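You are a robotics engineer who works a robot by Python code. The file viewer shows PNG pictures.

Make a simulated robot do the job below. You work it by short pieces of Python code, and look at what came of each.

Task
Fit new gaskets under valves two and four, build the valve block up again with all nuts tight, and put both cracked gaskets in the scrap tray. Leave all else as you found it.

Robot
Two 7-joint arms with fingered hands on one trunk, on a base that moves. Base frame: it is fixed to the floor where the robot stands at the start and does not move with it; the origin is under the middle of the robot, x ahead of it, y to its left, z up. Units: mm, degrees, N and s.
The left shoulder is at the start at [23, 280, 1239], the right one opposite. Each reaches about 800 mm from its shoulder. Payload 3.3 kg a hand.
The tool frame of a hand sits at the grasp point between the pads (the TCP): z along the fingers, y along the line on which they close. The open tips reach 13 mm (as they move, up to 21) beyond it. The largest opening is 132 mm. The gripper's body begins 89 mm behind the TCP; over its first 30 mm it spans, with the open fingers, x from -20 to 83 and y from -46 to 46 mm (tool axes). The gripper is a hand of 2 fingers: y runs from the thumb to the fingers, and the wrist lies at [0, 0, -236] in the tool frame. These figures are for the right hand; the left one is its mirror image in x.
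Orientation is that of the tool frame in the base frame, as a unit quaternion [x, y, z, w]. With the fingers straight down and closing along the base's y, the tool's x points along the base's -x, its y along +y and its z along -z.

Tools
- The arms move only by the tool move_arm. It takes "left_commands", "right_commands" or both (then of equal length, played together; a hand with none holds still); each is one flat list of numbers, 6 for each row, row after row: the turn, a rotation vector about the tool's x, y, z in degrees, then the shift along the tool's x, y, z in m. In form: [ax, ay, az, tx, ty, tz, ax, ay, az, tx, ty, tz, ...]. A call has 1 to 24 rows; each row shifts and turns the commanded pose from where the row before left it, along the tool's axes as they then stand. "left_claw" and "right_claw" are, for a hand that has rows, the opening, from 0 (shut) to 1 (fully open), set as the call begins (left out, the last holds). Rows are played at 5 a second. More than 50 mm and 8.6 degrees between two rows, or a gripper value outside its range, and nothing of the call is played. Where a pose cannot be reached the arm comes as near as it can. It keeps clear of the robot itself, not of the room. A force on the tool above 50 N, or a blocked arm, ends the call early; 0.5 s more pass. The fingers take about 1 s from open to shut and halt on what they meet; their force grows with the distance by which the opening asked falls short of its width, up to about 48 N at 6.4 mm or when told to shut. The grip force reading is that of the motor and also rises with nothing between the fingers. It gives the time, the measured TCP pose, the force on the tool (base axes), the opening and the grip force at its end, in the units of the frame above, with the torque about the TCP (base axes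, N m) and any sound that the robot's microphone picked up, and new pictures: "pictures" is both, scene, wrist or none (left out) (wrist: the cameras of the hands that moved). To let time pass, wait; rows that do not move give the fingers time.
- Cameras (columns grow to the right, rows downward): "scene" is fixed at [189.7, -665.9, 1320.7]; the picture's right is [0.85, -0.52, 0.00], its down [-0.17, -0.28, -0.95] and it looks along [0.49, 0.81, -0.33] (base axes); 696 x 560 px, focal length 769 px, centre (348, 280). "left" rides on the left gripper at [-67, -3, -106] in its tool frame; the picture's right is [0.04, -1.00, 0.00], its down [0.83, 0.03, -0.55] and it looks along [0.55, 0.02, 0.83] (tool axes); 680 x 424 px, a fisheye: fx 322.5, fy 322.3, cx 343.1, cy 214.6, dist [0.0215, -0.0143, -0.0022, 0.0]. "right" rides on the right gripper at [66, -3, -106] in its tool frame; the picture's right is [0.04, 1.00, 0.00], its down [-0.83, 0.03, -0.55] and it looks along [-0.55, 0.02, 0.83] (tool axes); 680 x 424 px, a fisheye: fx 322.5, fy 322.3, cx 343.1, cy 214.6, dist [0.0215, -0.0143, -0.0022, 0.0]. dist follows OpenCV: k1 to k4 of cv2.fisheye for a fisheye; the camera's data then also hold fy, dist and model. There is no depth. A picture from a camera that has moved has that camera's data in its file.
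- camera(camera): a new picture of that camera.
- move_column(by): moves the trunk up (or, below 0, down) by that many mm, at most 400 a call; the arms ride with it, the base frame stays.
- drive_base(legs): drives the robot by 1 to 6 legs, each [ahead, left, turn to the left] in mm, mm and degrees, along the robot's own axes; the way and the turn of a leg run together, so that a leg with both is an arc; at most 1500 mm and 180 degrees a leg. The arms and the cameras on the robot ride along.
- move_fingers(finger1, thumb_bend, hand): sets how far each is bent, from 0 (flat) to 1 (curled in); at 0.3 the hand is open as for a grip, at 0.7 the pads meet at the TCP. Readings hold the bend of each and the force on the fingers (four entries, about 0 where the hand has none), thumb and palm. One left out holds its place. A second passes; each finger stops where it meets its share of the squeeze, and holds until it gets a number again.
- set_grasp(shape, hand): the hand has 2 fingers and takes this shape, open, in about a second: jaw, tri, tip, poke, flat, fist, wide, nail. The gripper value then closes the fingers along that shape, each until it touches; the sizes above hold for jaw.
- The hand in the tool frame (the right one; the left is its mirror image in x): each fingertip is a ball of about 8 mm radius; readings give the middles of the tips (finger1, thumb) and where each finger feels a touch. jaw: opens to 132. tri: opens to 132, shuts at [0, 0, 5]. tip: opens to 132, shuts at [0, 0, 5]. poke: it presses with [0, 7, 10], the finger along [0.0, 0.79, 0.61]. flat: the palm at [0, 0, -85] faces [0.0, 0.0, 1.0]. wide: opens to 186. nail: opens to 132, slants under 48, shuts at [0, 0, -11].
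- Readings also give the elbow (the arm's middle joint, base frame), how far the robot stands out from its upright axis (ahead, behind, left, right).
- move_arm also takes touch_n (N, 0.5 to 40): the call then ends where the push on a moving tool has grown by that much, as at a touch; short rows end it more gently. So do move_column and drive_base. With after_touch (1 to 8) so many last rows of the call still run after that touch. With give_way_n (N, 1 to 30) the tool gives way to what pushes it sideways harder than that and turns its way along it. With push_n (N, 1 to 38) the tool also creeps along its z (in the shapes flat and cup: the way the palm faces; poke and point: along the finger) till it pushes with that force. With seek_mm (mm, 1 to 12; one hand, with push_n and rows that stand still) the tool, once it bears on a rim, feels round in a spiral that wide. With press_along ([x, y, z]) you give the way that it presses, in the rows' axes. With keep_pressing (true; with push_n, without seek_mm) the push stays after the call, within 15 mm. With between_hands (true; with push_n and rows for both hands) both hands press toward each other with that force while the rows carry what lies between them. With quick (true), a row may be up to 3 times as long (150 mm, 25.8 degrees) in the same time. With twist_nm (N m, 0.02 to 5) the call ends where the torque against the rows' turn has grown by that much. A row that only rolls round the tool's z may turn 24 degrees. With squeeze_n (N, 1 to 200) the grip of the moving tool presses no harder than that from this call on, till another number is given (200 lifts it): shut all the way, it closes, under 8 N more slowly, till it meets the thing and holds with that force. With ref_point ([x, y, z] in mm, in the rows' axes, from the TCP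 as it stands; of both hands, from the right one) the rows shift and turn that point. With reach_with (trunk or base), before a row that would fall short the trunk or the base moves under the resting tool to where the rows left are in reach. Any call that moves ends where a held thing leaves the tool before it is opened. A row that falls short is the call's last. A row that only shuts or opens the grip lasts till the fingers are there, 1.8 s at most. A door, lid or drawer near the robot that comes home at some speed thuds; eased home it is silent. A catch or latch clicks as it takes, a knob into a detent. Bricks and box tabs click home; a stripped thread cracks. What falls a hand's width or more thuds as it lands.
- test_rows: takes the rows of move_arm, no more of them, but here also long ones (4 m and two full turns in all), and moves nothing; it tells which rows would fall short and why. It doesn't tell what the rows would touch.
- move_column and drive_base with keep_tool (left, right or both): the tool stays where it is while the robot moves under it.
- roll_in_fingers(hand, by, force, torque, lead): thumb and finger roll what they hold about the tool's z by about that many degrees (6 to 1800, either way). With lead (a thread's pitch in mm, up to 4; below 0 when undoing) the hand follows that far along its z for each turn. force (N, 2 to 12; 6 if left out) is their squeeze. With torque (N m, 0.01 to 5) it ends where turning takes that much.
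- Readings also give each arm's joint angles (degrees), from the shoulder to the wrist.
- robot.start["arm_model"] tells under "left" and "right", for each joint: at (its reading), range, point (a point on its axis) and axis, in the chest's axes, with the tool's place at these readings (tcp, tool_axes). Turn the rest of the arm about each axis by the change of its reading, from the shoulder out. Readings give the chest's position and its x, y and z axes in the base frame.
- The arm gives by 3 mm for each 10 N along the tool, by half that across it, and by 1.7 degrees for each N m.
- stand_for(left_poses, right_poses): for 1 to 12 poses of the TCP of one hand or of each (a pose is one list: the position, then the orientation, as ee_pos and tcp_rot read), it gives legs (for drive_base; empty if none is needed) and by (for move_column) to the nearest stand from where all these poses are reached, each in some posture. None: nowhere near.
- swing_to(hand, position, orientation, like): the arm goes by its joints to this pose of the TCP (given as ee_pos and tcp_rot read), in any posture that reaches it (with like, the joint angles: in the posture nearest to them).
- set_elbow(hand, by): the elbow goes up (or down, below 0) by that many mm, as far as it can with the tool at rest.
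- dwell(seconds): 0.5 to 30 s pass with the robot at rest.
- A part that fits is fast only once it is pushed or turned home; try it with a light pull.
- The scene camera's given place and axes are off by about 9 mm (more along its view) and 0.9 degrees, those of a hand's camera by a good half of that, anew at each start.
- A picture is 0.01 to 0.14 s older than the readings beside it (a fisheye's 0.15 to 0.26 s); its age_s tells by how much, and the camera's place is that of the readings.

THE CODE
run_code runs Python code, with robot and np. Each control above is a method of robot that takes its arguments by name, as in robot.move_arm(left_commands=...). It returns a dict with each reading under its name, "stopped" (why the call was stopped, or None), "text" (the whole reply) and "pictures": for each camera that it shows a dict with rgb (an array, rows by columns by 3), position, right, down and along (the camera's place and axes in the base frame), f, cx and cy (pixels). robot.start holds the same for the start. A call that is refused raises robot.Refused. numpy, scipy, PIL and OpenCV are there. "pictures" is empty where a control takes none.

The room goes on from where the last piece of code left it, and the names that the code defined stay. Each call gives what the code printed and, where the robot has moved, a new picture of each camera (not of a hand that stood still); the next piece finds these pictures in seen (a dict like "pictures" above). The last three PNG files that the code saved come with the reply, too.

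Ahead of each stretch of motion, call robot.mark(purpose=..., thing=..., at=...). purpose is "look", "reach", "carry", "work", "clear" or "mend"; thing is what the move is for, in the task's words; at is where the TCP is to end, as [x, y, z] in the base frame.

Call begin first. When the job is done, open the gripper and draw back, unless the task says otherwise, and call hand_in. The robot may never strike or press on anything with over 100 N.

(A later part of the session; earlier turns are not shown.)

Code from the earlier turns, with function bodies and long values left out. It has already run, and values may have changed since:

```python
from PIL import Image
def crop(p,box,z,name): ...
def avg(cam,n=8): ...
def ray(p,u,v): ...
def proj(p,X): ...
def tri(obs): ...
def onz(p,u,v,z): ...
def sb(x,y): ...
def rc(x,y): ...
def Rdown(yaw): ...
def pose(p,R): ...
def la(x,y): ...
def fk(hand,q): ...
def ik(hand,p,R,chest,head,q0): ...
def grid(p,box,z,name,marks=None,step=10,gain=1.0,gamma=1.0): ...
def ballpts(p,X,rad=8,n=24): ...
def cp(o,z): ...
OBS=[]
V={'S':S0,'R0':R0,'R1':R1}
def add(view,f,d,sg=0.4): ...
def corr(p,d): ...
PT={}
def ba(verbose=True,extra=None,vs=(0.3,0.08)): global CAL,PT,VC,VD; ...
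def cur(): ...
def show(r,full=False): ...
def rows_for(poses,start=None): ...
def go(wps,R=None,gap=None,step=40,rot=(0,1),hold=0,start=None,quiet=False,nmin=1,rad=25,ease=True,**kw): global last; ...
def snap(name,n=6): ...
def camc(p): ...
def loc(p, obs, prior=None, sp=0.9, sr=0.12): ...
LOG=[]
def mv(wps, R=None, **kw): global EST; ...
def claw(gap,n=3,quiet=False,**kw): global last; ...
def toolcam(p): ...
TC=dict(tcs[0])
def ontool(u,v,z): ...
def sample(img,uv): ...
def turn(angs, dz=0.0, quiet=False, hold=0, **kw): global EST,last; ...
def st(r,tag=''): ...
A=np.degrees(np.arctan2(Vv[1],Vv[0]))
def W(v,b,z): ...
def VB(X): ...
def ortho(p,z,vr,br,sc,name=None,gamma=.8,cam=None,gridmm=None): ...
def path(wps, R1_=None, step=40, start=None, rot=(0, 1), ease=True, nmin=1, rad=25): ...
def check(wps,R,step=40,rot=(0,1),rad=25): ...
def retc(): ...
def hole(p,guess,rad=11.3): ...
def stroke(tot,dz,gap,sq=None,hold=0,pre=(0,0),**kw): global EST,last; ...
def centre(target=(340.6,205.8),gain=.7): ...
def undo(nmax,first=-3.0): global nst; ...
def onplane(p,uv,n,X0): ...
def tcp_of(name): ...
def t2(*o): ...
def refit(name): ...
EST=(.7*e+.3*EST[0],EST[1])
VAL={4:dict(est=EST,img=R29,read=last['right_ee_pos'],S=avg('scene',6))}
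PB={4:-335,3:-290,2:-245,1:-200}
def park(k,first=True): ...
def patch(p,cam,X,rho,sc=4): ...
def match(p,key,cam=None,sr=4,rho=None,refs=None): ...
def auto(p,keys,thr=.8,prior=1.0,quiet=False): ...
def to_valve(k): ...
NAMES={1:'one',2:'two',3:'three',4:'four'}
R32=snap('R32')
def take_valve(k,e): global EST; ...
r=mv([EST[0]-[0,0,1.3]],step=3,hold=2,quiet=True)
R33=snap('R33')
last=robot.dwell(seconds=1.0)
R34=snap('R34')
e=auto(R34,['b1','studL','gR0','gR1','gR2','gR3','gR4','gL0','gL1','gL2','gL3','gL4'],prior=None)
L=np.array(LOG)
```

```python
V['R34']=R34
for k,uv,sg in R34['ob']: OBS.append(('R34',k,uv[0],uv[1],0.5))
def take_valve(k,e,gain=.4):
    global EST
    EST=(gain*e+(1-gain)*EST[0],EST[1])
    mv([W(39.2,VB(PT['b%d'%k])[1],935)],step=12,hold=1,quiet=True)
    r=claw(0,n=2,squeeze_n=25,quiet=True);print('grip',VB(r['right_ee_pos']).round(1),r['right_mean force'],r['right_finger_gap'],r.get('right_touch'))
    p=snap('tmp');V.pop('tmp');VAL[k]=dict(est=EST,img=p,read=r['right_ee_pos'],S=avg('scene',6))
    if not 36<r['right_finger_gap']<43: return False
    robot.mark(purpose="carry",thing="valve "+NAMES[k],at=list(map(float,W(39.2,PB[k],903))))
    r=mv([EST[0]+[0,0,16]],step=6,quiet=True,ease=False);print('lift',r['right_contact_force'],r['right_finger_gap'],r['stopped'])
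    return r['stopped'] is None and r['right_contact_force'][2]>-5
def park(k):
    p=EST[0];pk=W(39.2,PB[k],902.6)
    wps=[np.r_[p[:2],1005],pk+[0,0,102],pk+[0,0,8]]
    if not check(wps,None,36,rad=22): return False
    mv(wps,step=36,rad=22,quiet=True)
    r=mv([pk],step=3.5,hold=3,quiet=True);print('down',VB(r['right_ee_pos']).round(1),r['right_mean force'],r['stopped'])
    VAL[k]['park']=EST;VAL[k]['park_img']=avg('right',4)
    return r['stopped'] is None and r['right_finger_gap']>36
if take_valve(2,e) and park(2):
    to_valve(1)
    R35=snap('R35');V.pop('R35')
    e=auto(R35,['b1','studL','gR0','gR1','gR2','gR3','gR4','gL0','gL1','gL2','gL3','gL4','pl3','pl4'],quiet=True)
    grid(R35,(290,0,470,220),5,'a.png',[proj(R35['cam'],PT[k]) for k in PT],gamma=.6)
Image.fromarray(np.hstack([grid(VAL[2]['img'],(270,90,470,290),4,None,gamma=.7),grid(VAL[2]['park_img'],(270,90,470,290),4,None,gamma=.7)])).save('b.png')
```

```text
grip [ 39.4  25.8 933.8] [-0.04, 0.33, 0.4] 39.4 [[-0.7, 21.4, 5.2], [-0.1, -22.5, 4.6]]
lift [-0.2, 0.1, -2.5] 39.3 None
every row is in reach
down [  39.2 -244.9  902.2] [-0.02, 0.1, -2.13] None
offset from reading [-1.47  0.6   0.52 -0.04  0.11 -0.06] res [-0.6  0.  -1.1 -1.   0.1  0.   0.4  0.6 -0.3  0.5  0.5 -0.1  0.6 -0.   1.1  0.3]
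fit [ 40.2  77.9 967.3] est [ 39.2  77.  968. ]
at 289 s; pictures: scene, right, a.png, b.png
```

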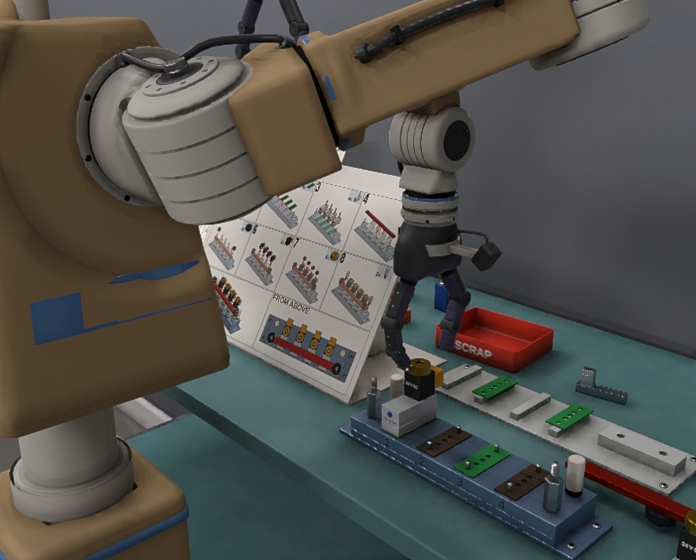

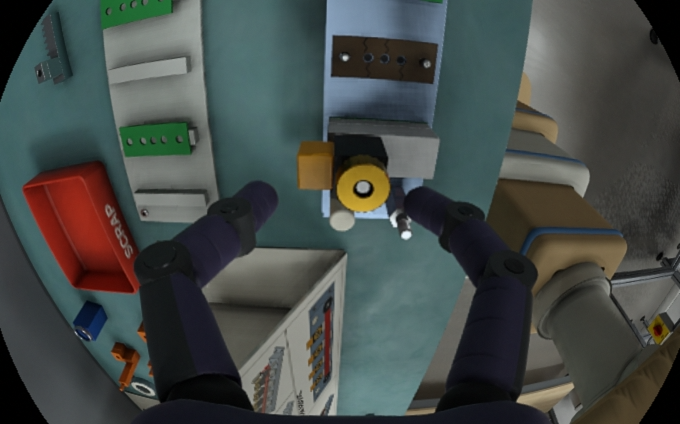

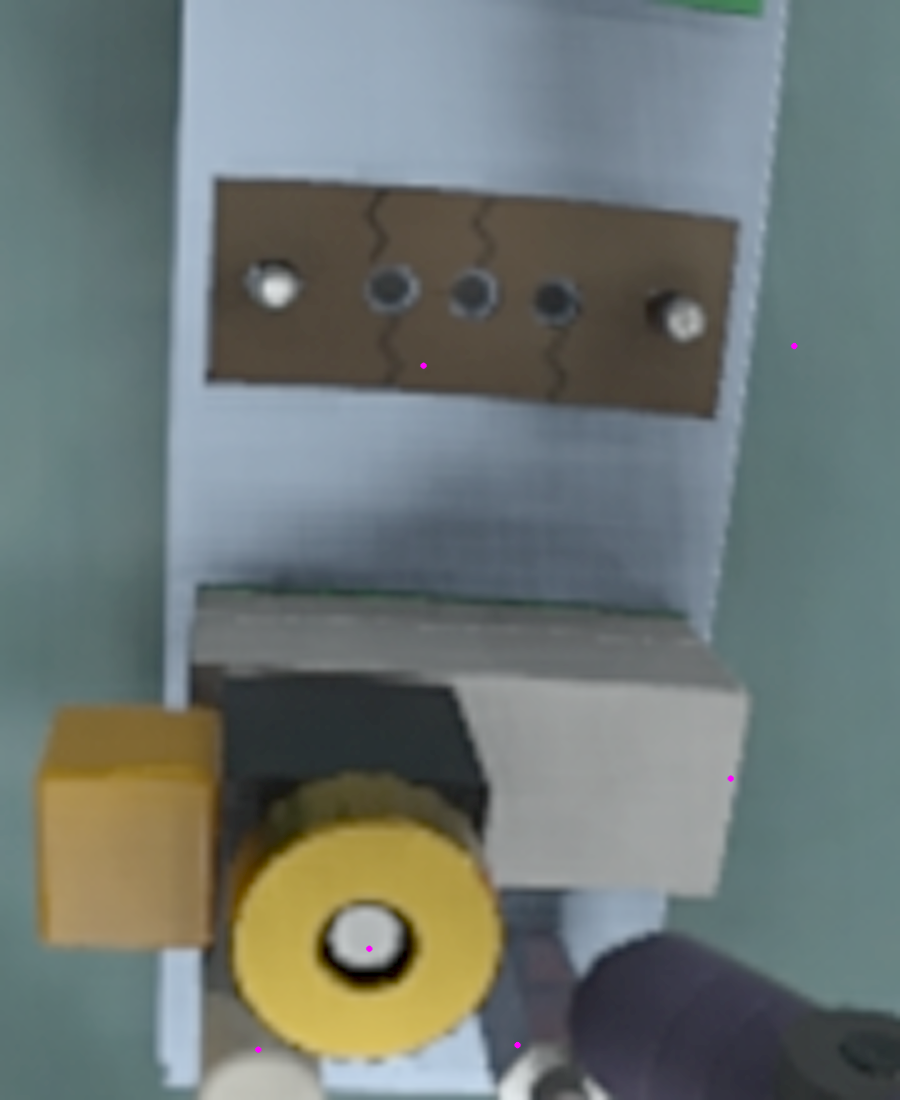

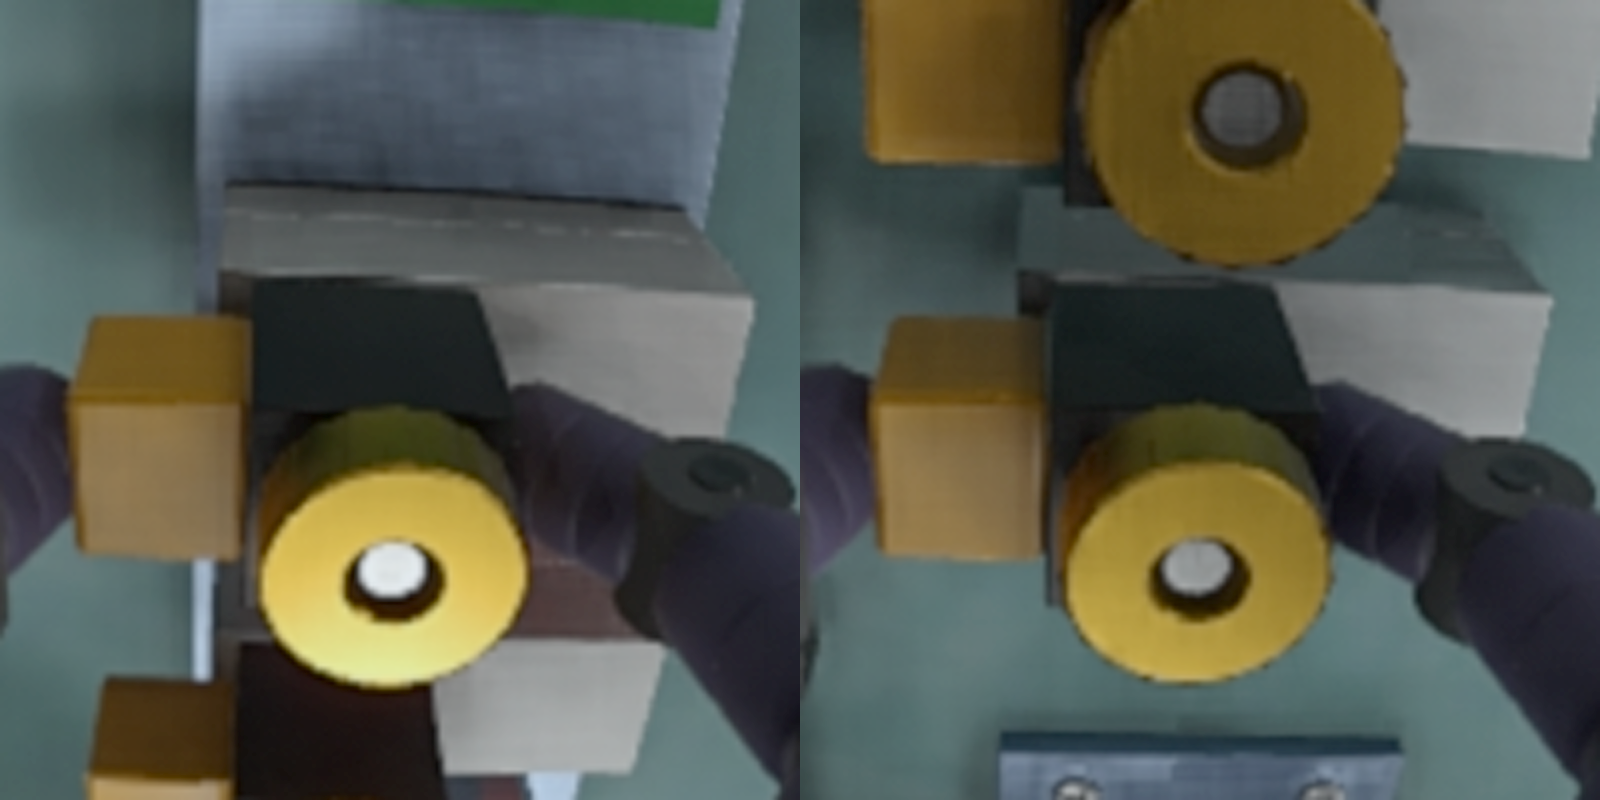

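```python
V['R35']=R35
for k,uv,sg in R35['ob']: OBS.append(('R35',k,uv[0],uv[1],0.5))
add('R35',cp((290,0),5),{'q2r':(390,288),'q2m':(473,293),'q2f':(554,300),'d2r':(277,288),'d2f':(684,320),'c2RR':(216,177),'c2FR':(739,221),'c2FL':(715,418),'c2RL':(207,381)},0.4)
def park(k,z=901.8):
    p=EST[0];pk=W(39.2,PB[k],z)
    wps=[np.r_[p[:2],1005],pk+[0,0,102],pk+[0,0,8]]
    if not check(wps,None,36,rad=22): return False
    mv(wps,step=36,rad=22,quiet=True)
    r=mv([pk],step=3.5,hold=3,quiet=True);print('down',VB(r['right_ee_pos']).round(1),r['right_mean force'],r['stopped'])
    VAL[k]['park']=EST;VAL[k]['park_img']=avg('right',4)
    return r['stopped'] is None and r['right_finger_gap']>36
if take_valve(1,e,.3): park(1)
Image.fromarray(np.hstack([grid(VAL[1]['img'],(270,90,470,290),4,None,gamma=.7),grid(VAL[1]['park_img'],(270,90,470,290),4,None,gamma=.7)])).save('b.png')
S36=avg('scene',10);grid(S36,(345,370,605,530),5,'a.png',gamma=.6);
```

```text
grip [ 40.5  76.  934.6] [0.04, 0.09, 0.33] 39.7 [[0.4, 22.6, 5.3], [-0.6, -21.7, 4.7]]
lift [0.2, -0.4, -2.5] 39.7 None
every row is in reach
down [  39.  -200.7  901.7] [0.6, 0.05, 0.11] None
at 298 s; pictures: scene, right, b.png, a.png
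```

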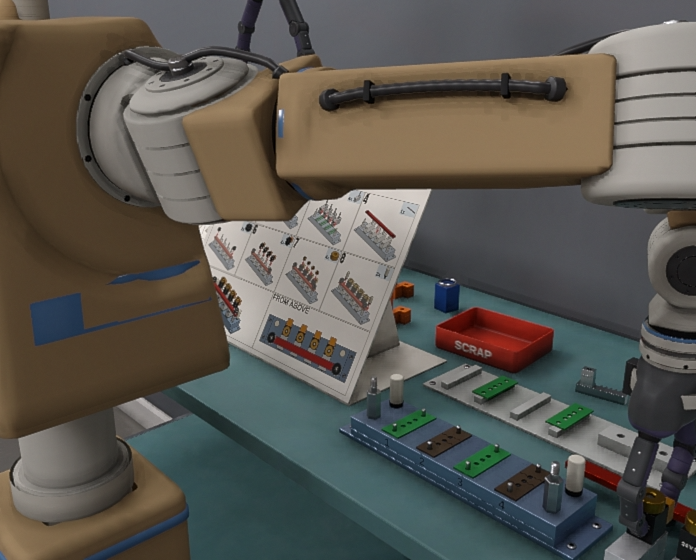

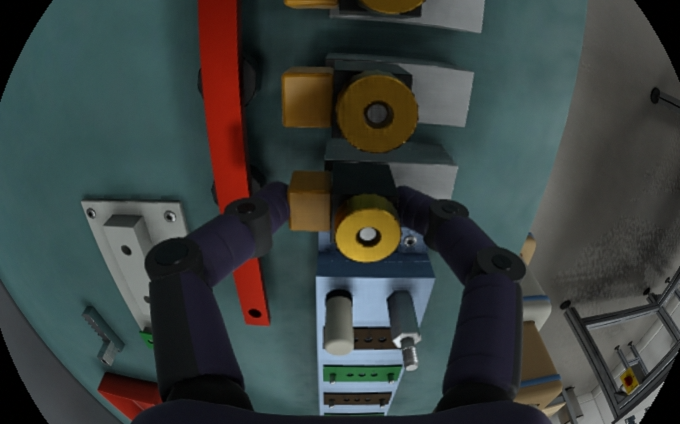

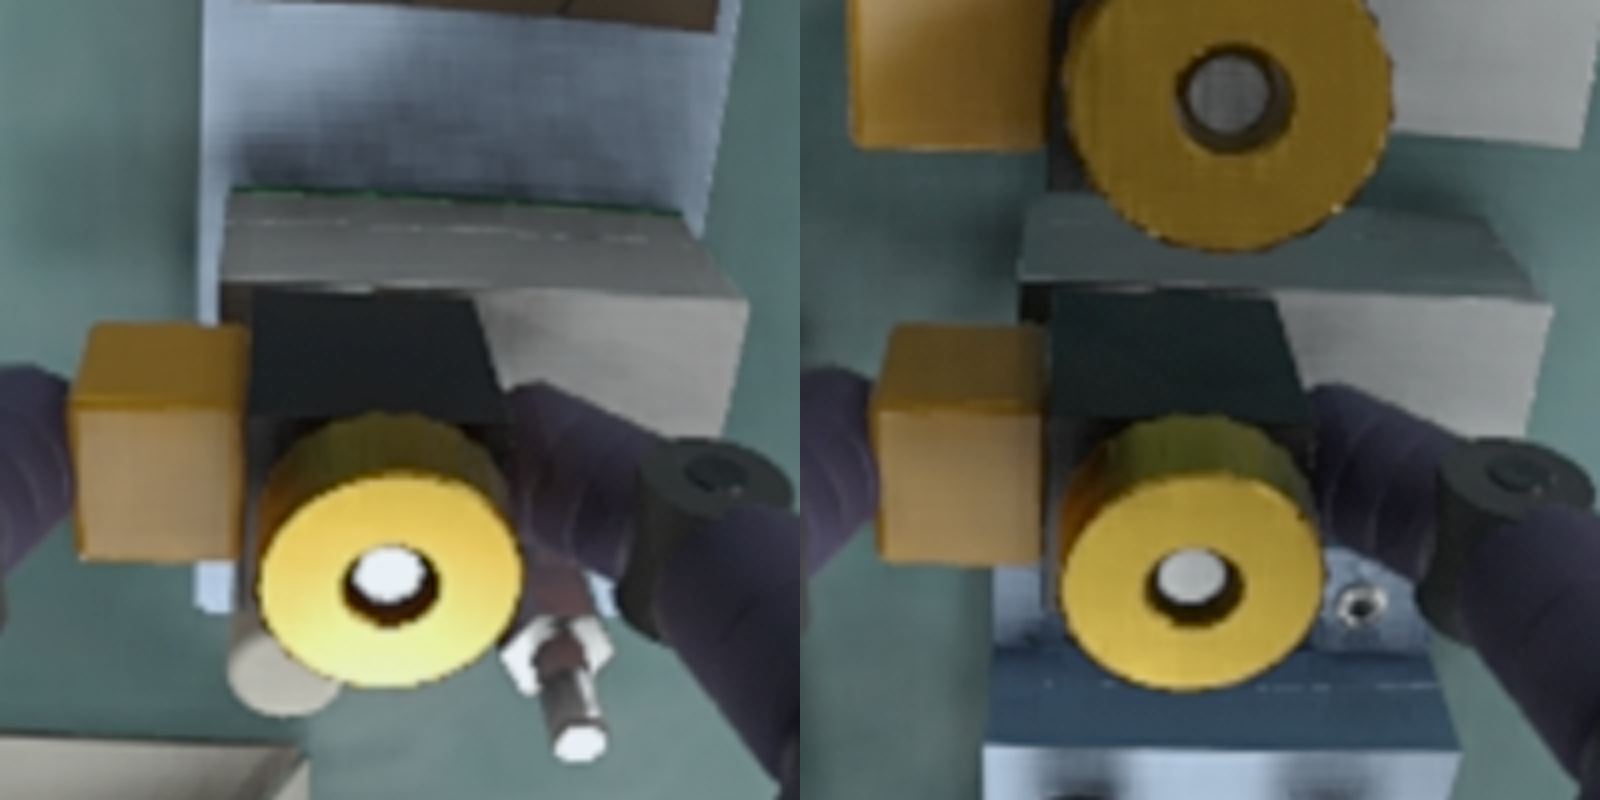

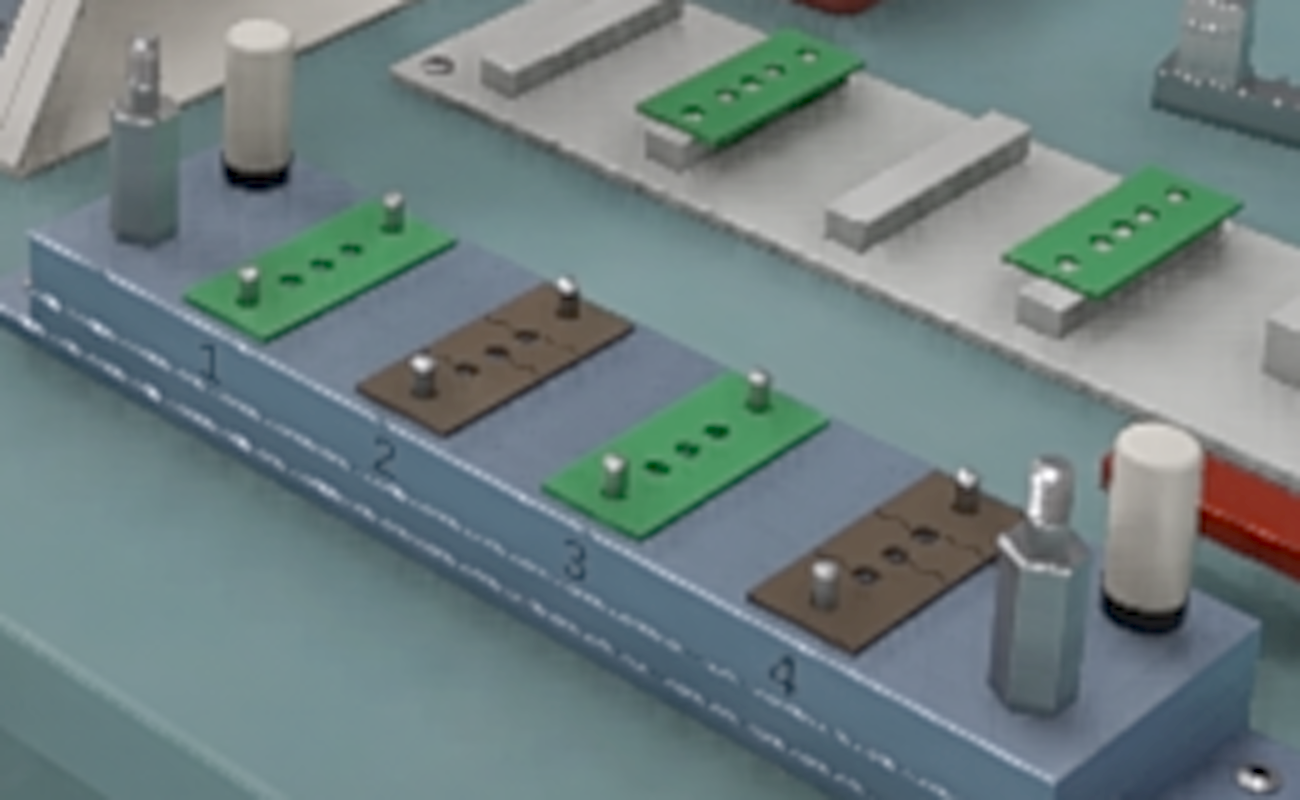

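```python
g=cp((345,370),5)
add('S',g,{'d2f':(423,362),'d2r':(567,283),'c2FL':(356,386),'c2FR':(445,430),'c2RR':(635,324),'c2RL':(551,281),'gL0':(692,114),'gL1':(727,95),'gR0':(1067,263),'q2f':(466,370),'q2m':(497,352),'q2r':(527,336)},0.4)
ba(verbose=False,vs=(0.9,0.12));retc()
for k in ['d2f','d2r','d4f','d4r','c2FL','c2FR','c2RR','c2RL','c4FL','c4FR','c4RL','q2m','gL0','gL4','gR0','gR4']: print(k,VB(PT[k]).round(1))
robot.mark(purpose="reach",thing="cracked gasket of valve two",at=list(map(float,W(16,25,885))))
claw(54,n=1,quiet=True);p=EST[0]
wps=[np.r_[p[:2],975],W(16,-20,975),W(16,25,950)]
MAXROT=8.4
if check(wps,Rdown(A),40,(0.15,0.95),rad=30):
    mv(wps,Rdown(A),step=40,rot=(0.15,0.95),rad=30,quiet=True)
    last=robot.set_grasp(shape='nail',hand='right');show(last)
    mv([W(16,25,915)],gap=36,step=10,hold=3)
    R37=snap('R37');V.pop('R37');S37=avg('scene',8)
    grid(R37,(220,60,460,280),5,'a.png',[proj(camc(R37),PT[k]) for k in PT],gamma=.6)
    grid(S37,(380,340,520,470),8,'b.png',gamma=.6)
```

```text
d2f [ -7.8  25.4 890.3]
d2r [ 39.9  25.3 890.6]
d4f [ -7.8 -78.6 890.8]
d4r [ 39.7 -78.8 890.2]
c2FL [-15.3  38.  882.1]
c2FR [-15.2  12.7 882.8]
c2RR [ 47.5  12.6 882.7]
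c2RL [ 47.8  37.5 882.9]
c4FL [-15.9 -66.  881.9]
c4FR [-15.9 -91.7 883. ]
c4RL [ 47.2 -66.4 883. ]
q2m [ 16.4  25.2 882.9]
gL0 [162.4  84.  866.1]
gL4 [210.5  84.  866.1]
gR0 [166.3 -23.  866.2]
gR4 [214.4 -22.9 865.8]
every row is in reach
t 303.1 pos [662.3 -93.1 949.5] yaw/tilt [10.9  -0.1   0.12] F [0.8, 0.0, 1.3] M [-0.02, -0.01, 0.02] gap 125.2 grip 0.1 ff [0.0, 0.0, 0.0, 0.0, 0.0, 0.0] tips [[-0.3, 72.9, 6.1], [-0.2, -73.5, 4.4]] q [114.1, 39.9, -116.9, 128.9, -70.1, 6.4, 85.4] stopped None
t 305.2 pos [662.4 -94.  914.5] yaw/tilt [10.9  -0.1   0.12] F [0.2, -0.4, -0.5] M [0.0, 0.01, -0.02] gap 33.3 grip 0.1 ff [0.0, 0.1, 0.0, 0.0, 0.0, 0.1] tips [[0.6, 22.3, -13.4], [0.5, -29.1, -8.8]] q [108.0, 39.2, -118.8, 126.6, -67.9, 0.0, 83.5] stopped None
   | left_mean force: [0.17, 0.01, 0.15]
   | right_mean force: [-0.23, 0.03, -0.18]
   | right joints allow a turn about the tool's z of: [90.0, -250.0]
   reading-est [ 0.1  0.3 -0.5] [ 0.12 -0.1  -0.07]
at 305 s; pictures: scene, right, a.png, b.png
```

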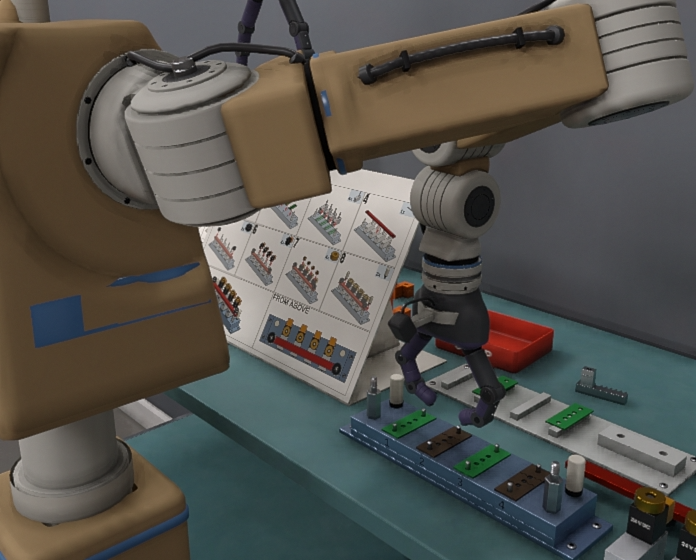

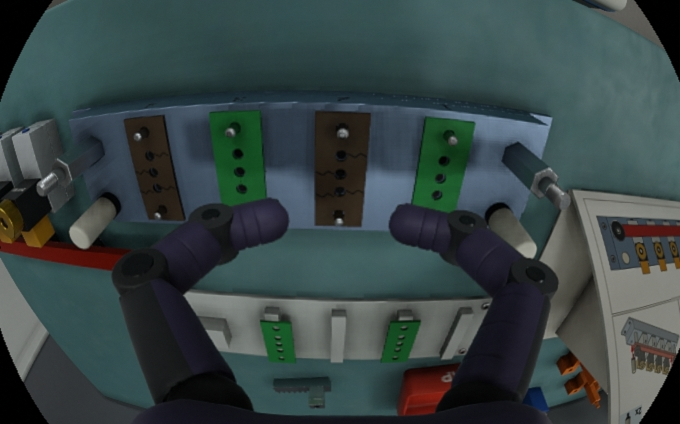

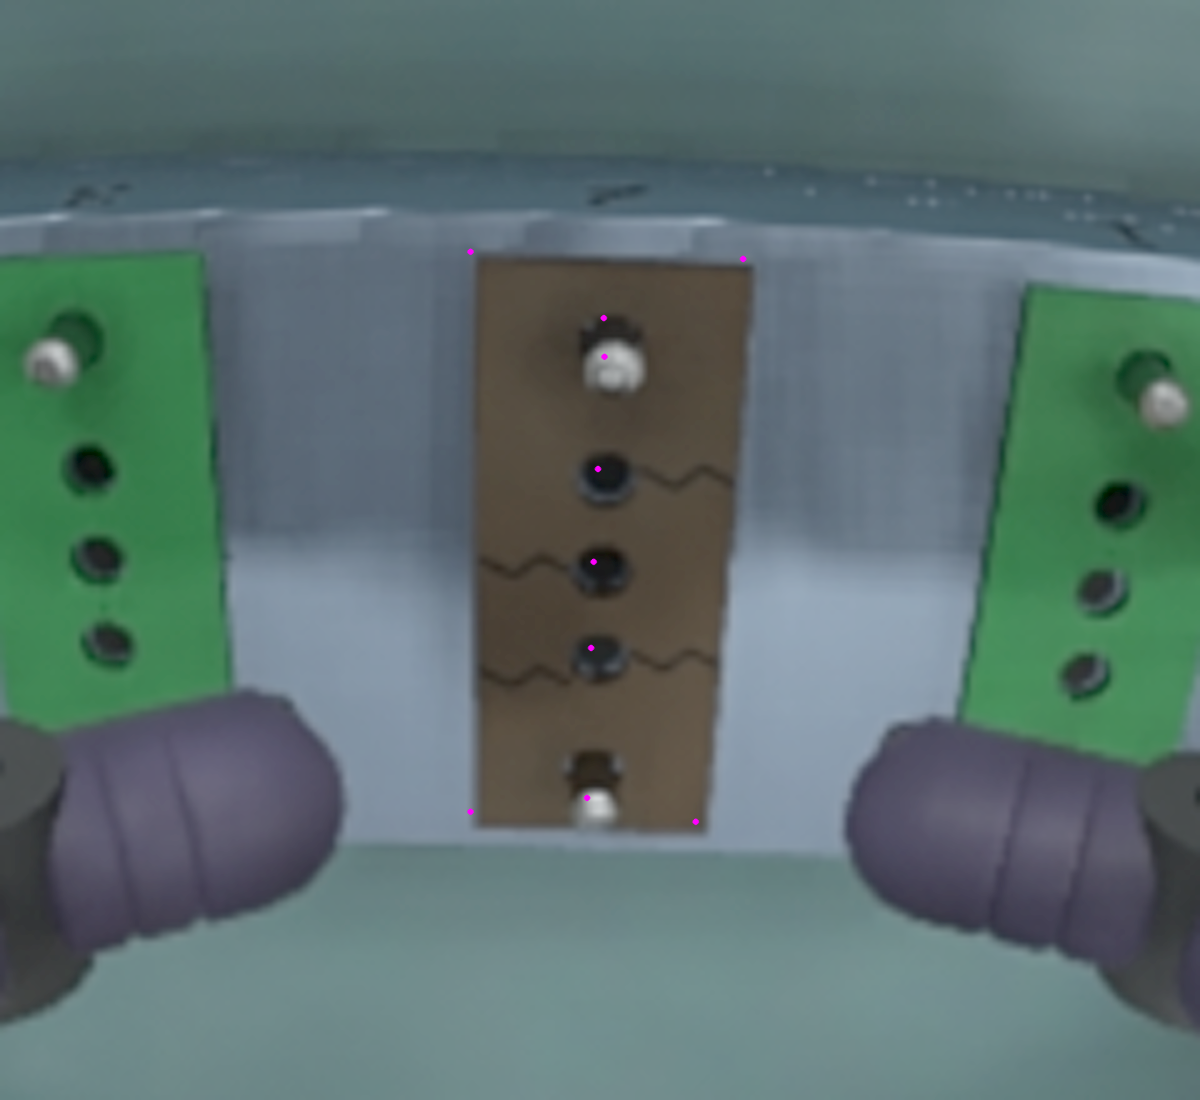

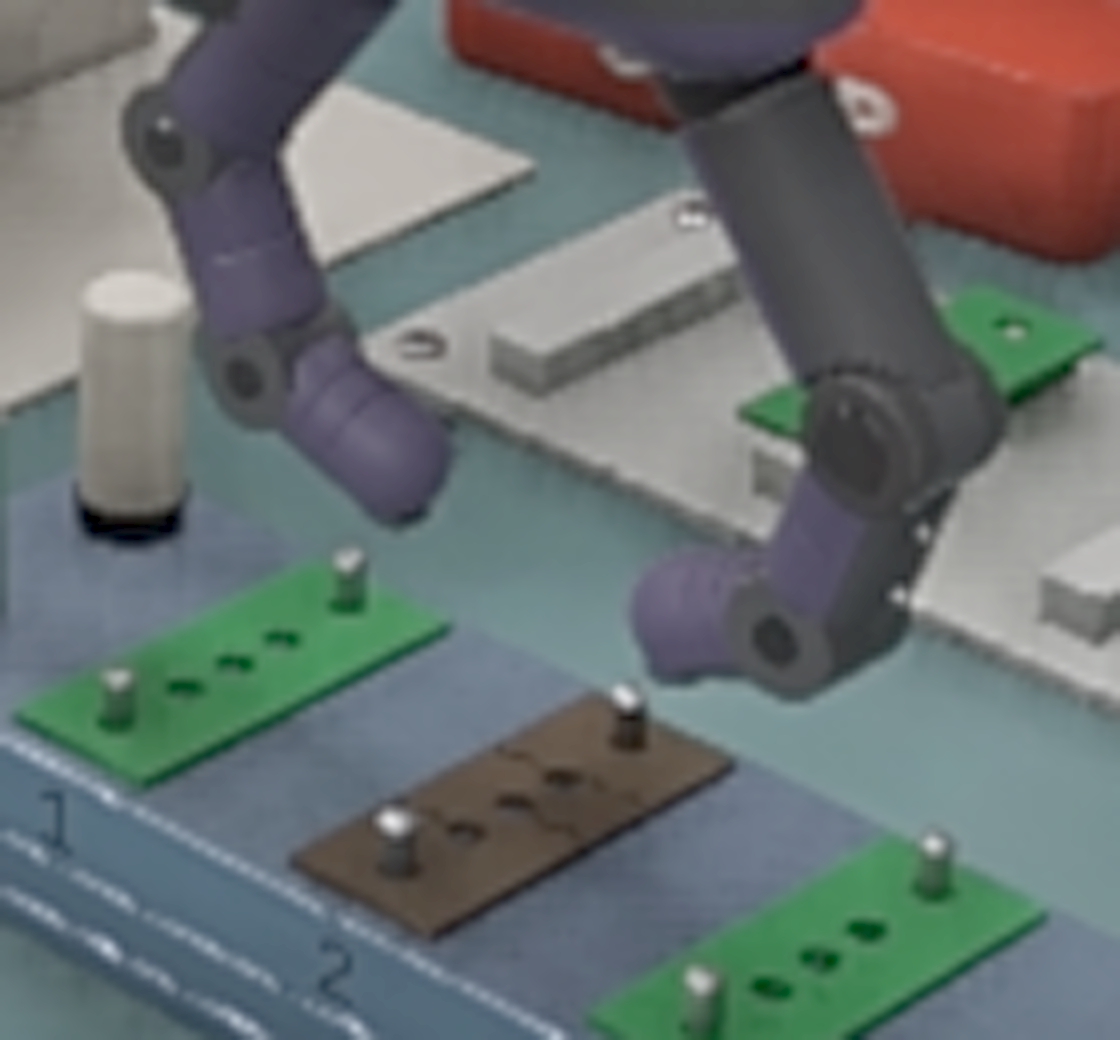

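```python
last=robot.dwell(seconds=0.6);show(last)
R37b=avg('right',6)
V['R37']=R37
add('R37',cp((220,60),5),{'c2FR':(476,256),'c2FL':(753,266),'c2RL':(707,832),'c2RR':(476,826),'d2f':(613,372),'d2r':(595,810),'q2f':(606,478),'q2m':(601,571),'q2r':(599,657),'d3f':(50,367),'d1f':(1165,406)},0.4)
add('S',cp((345,370),5),{'d1f':(248,273),'d3f':(614,462)},0.4)
e=refit('R37')
for k in ['d1f','d2f','d2r','d3f','d4f','d4r','c2FL','c2FR','c2RR','c2RL','mFR','mRR']: print(k,VB(PT[k]).round(1))
Image.fromarray(np.vstack([grid(R37,(180,170,500,270),4,None,gamma=.6),grid(R37b,(180,170,500,270),4,None,[ballpts(TC,np.array(t),7.3) for t in last['right_fingertips']],gamma=.6)])).save('a.png')
```

```text
t 305.8 pos [662.4 -94.  914.5] yaw/tilt [10.9  -0.1   0.12] F [-0.8, 0.0, -0.3] M [0.01, -0.02, 0.02] gap 35.0 grip 0.0 ff [0.1, 0.0, 0.1, 0.1, 0.1, 0.0] tips [[0.3, 25.2, -10.6], [0.7, -26.2, -11.1]] q [108.0, 39.3, -118.8, 126.6, -67.9, 0.0, 83.5] stopped None
   | left_mean force: [0.29, -0.14, 0.25]
   | right_mean force: [0.04, -0.21, 0.15]
CAL [ 0.33  0.47 -8.58  0.52  0.35  0.14] view [-0.49 -0.83  0.61  0.05 -0.05  0.05] fit [ 15.8  24.8 913.5] est [ 16.  25. 915.]
d1f [ -7.   77.4 889.8]
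d2f [ -7.4  25.4 890.7]
d2r [ 40.1  25.3 890.7]
d3f [ -7.4 -26.6 890.3]
d4f [ -7.7 -78.7 890.9]
d4r [ 39.8 -78.9 890.3]
c2FL [-15.3  38.1 882. ]
c2FR [-15.4  12.6 882.5]
c2RR [ 47.8  12.5 883.1]
c2RL [ 48.1  37.8 882.8]
mFR [ -19.3 -138.   879.5]
mRR [  52.3 -137.8  879. ]
at 306 s; pictures: scene, a.png
```

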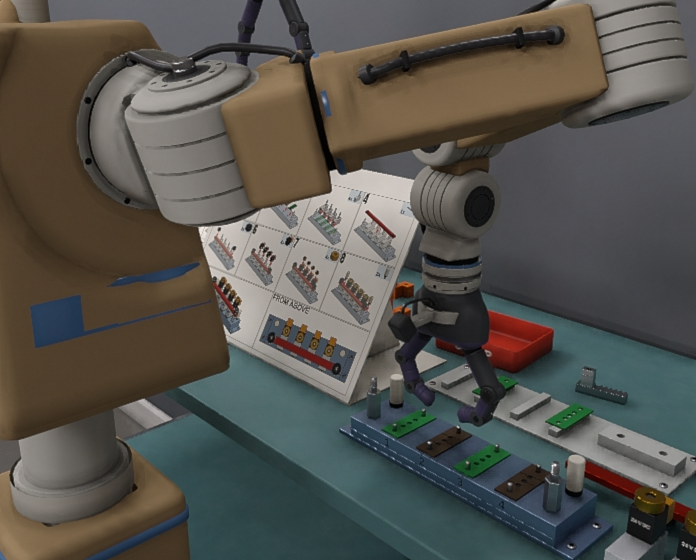

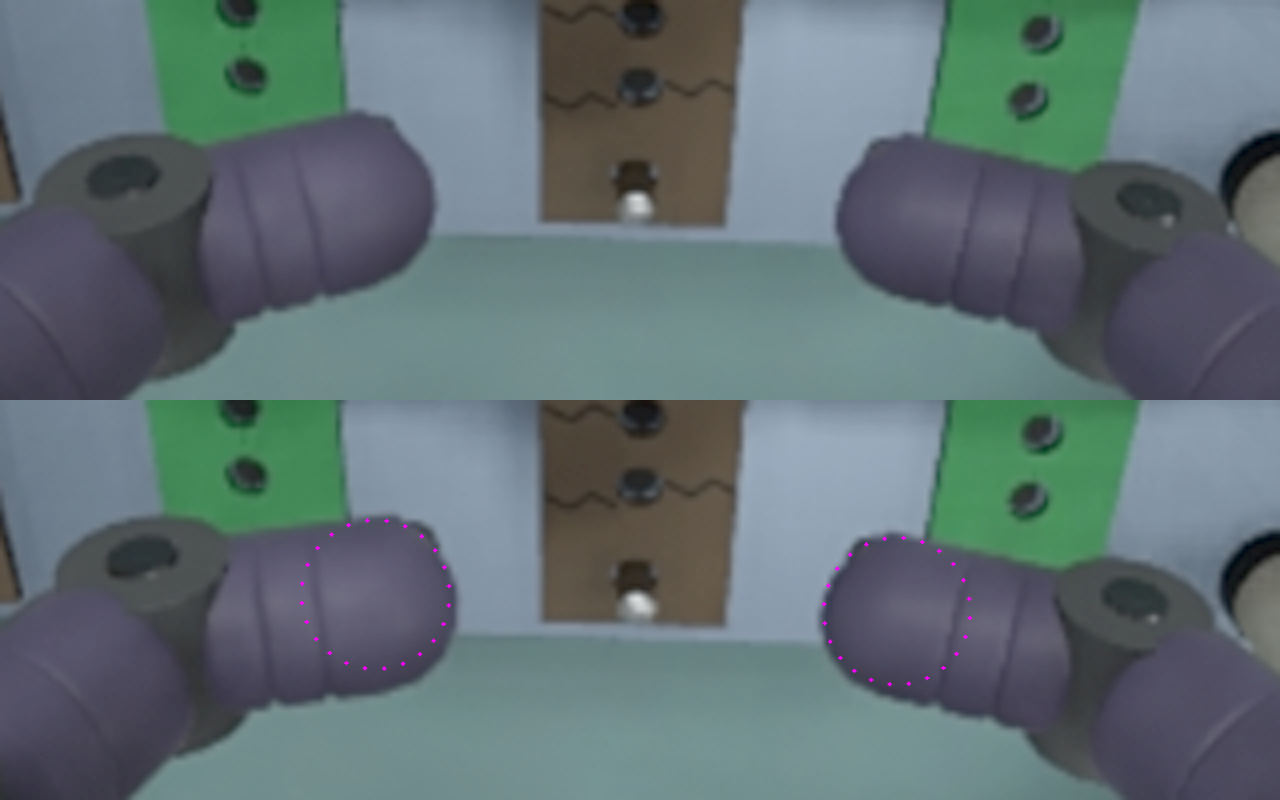

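```python
S38=avg('scene',12);cs=VC['S'];tp=e;tR=EST[1]
tipsW=[tp+tR.apply(t) for t in last['right_fingertips']]
grid(S38,(395,365,510,440),11,'a.png',[ballpts(cs,t,7.3) for t in tipsW],gamma=.6)
grid(R37b,(180,170,500,270),4,'b.png',gamma=.6);
```

```text
at 306 s; pictures: a.png, b.png
```

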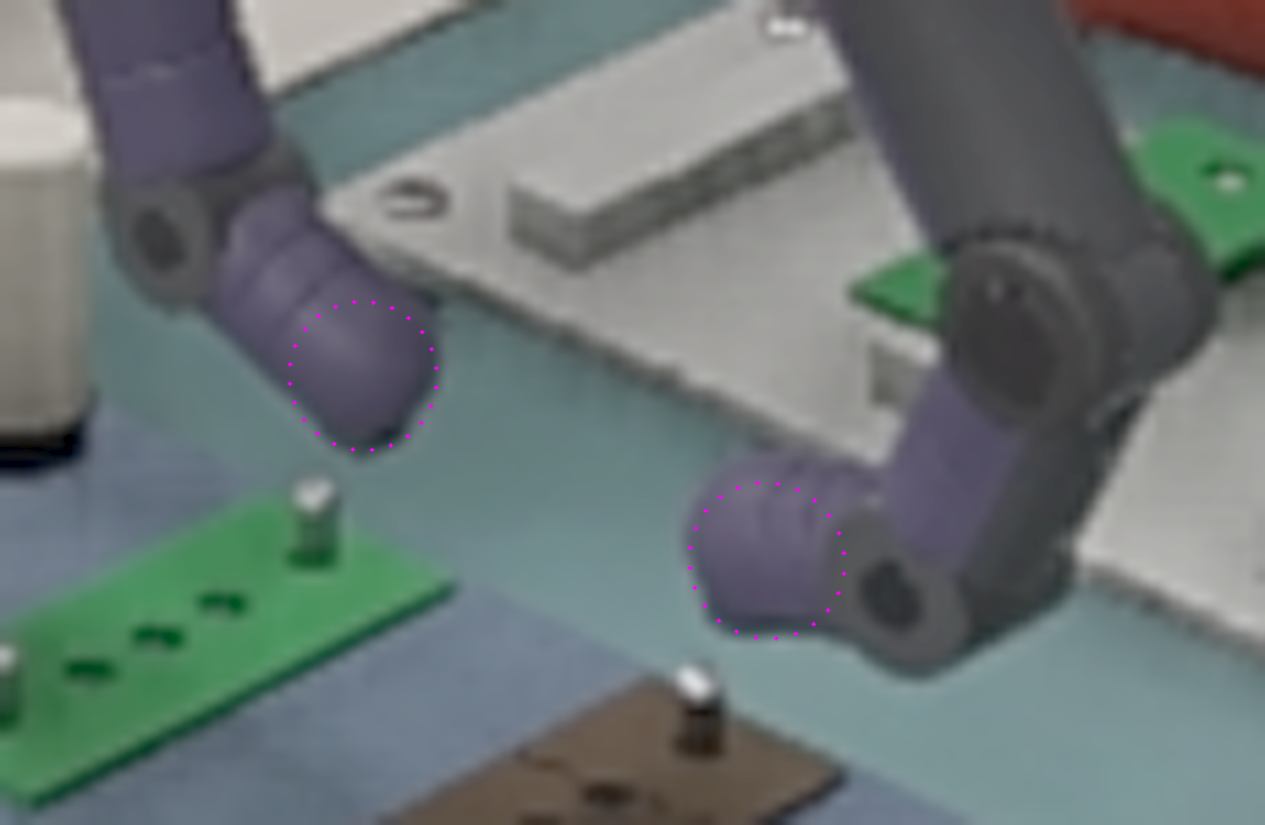

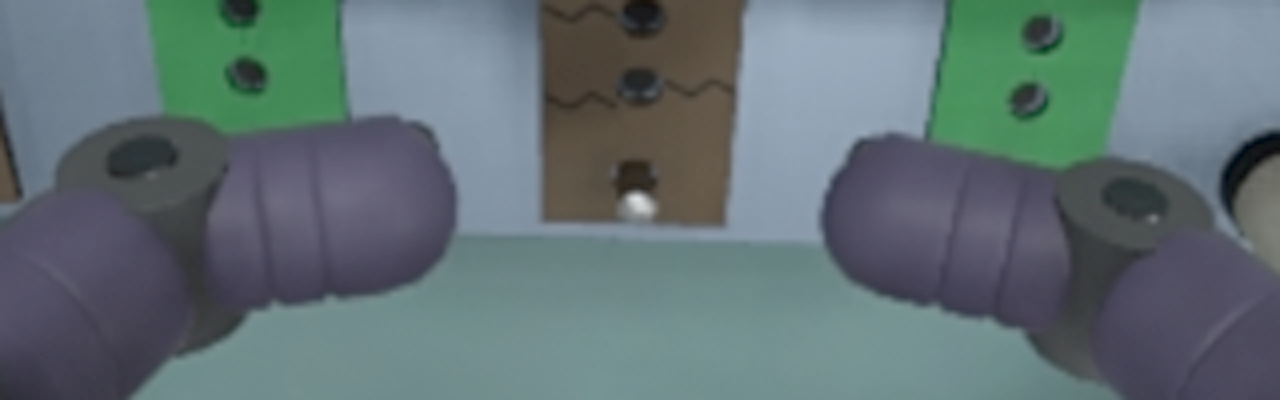

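```python
g=cp((395,365),11);f=cp((180,170),4);C=VC['R37']
for nm,a,b in [('finger',(160,240),(1137,200)),('thumb',(893,593),(143,157))]:
    X,er=tri([(cs,*g(*a)),(C,*f(*b))]);print(nm,tR.inv().apply(X-tp).round(1),er)
X,er=tri([(cs,*g(1012,335)),(C,142,266)]);print('mid',tR.inv().apply(X-tp).round(1),er)
f=cp((240,0),4);C=VC['R27']
for uv,z in [((648,346),914),((690,302),914),((748,311),914),((678,402),914),((618,318),880),((652,274),880),((368,343),918),((493,343),918)]: print(VB(onz(C,*f(*uv),z)).round(1))
```

```text
finger [  7.5  46.3 -20.2] [array([-0.1,  0. ]), array([-0.1,  0.1])]
thumb [  7.8 -46.2 -18.4] [array([-0.2,  0.1]), array([-0.2,  0.5])]
mid [  9.3 -59.6 -51.9] [array([ 0.5, -0.7]), array([ 0.8, -2.8])]
[   9.5 -121.2  914. ]
[   4.6 -127.6  914. ]
[  -3.3 -127.2  914. ]
[   4.7 -113.9  914. ]
[   8.2 -119.6  880. ]
[   3.5 -127.1  880. ]
[  45.7 -120.1  918. ]
[  30.  -120.8  918. ]
at 306 s; pictures: none, as the robot has not moved
```

```python
EST=(.5*e+.5*EST[0],EST[1])
mv([W(16.3,25.6,881)],step=12,quiet=True)
last=robot.move_arm(right_commands=[0.]*6*4,push_n=3);show(last)
R39=snap('R39');V.pop('R39')
z0=last['right_ee_pos'][2]
grid(R39,(220,110,460,310),5,'a.png',gamma=.6)
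S39=avg('scene',8);grid(S39,(390,385,510,475),10,'b.png',gamma=.6);
```

```text
t 308.1 pos [664.4 -92.9 877.6] yaw/tilt [10.9  -0.1   0.12] F [-0.1, -1.3, 1.3] M [-0.01, 0.01, 0.0] gap 35.5 grip 0.0 ff [0.8, 0.0, 0.0, 0.0, 0.3, 0.0] tips [[0.3, 25.2, -10.6], [0.7, -26.2, -11.1]] q [101.6, 38.1, -120.5, 122.8, -65.2, -5.7, 80.7] stopped None
   | left_mean force: [-0.16, 0.23, -0.1]
   | right_mean force: [0.26, -0.02, 0.07]
   | right_touch: [[0.9, 20.7, -2.7], [0.3, -26.0, -3.3]]
   | right joints allow a turn about the tool's z of: [90.0, -250.0]
at 308 s; pictures: scene, right, a.png, b.png
```

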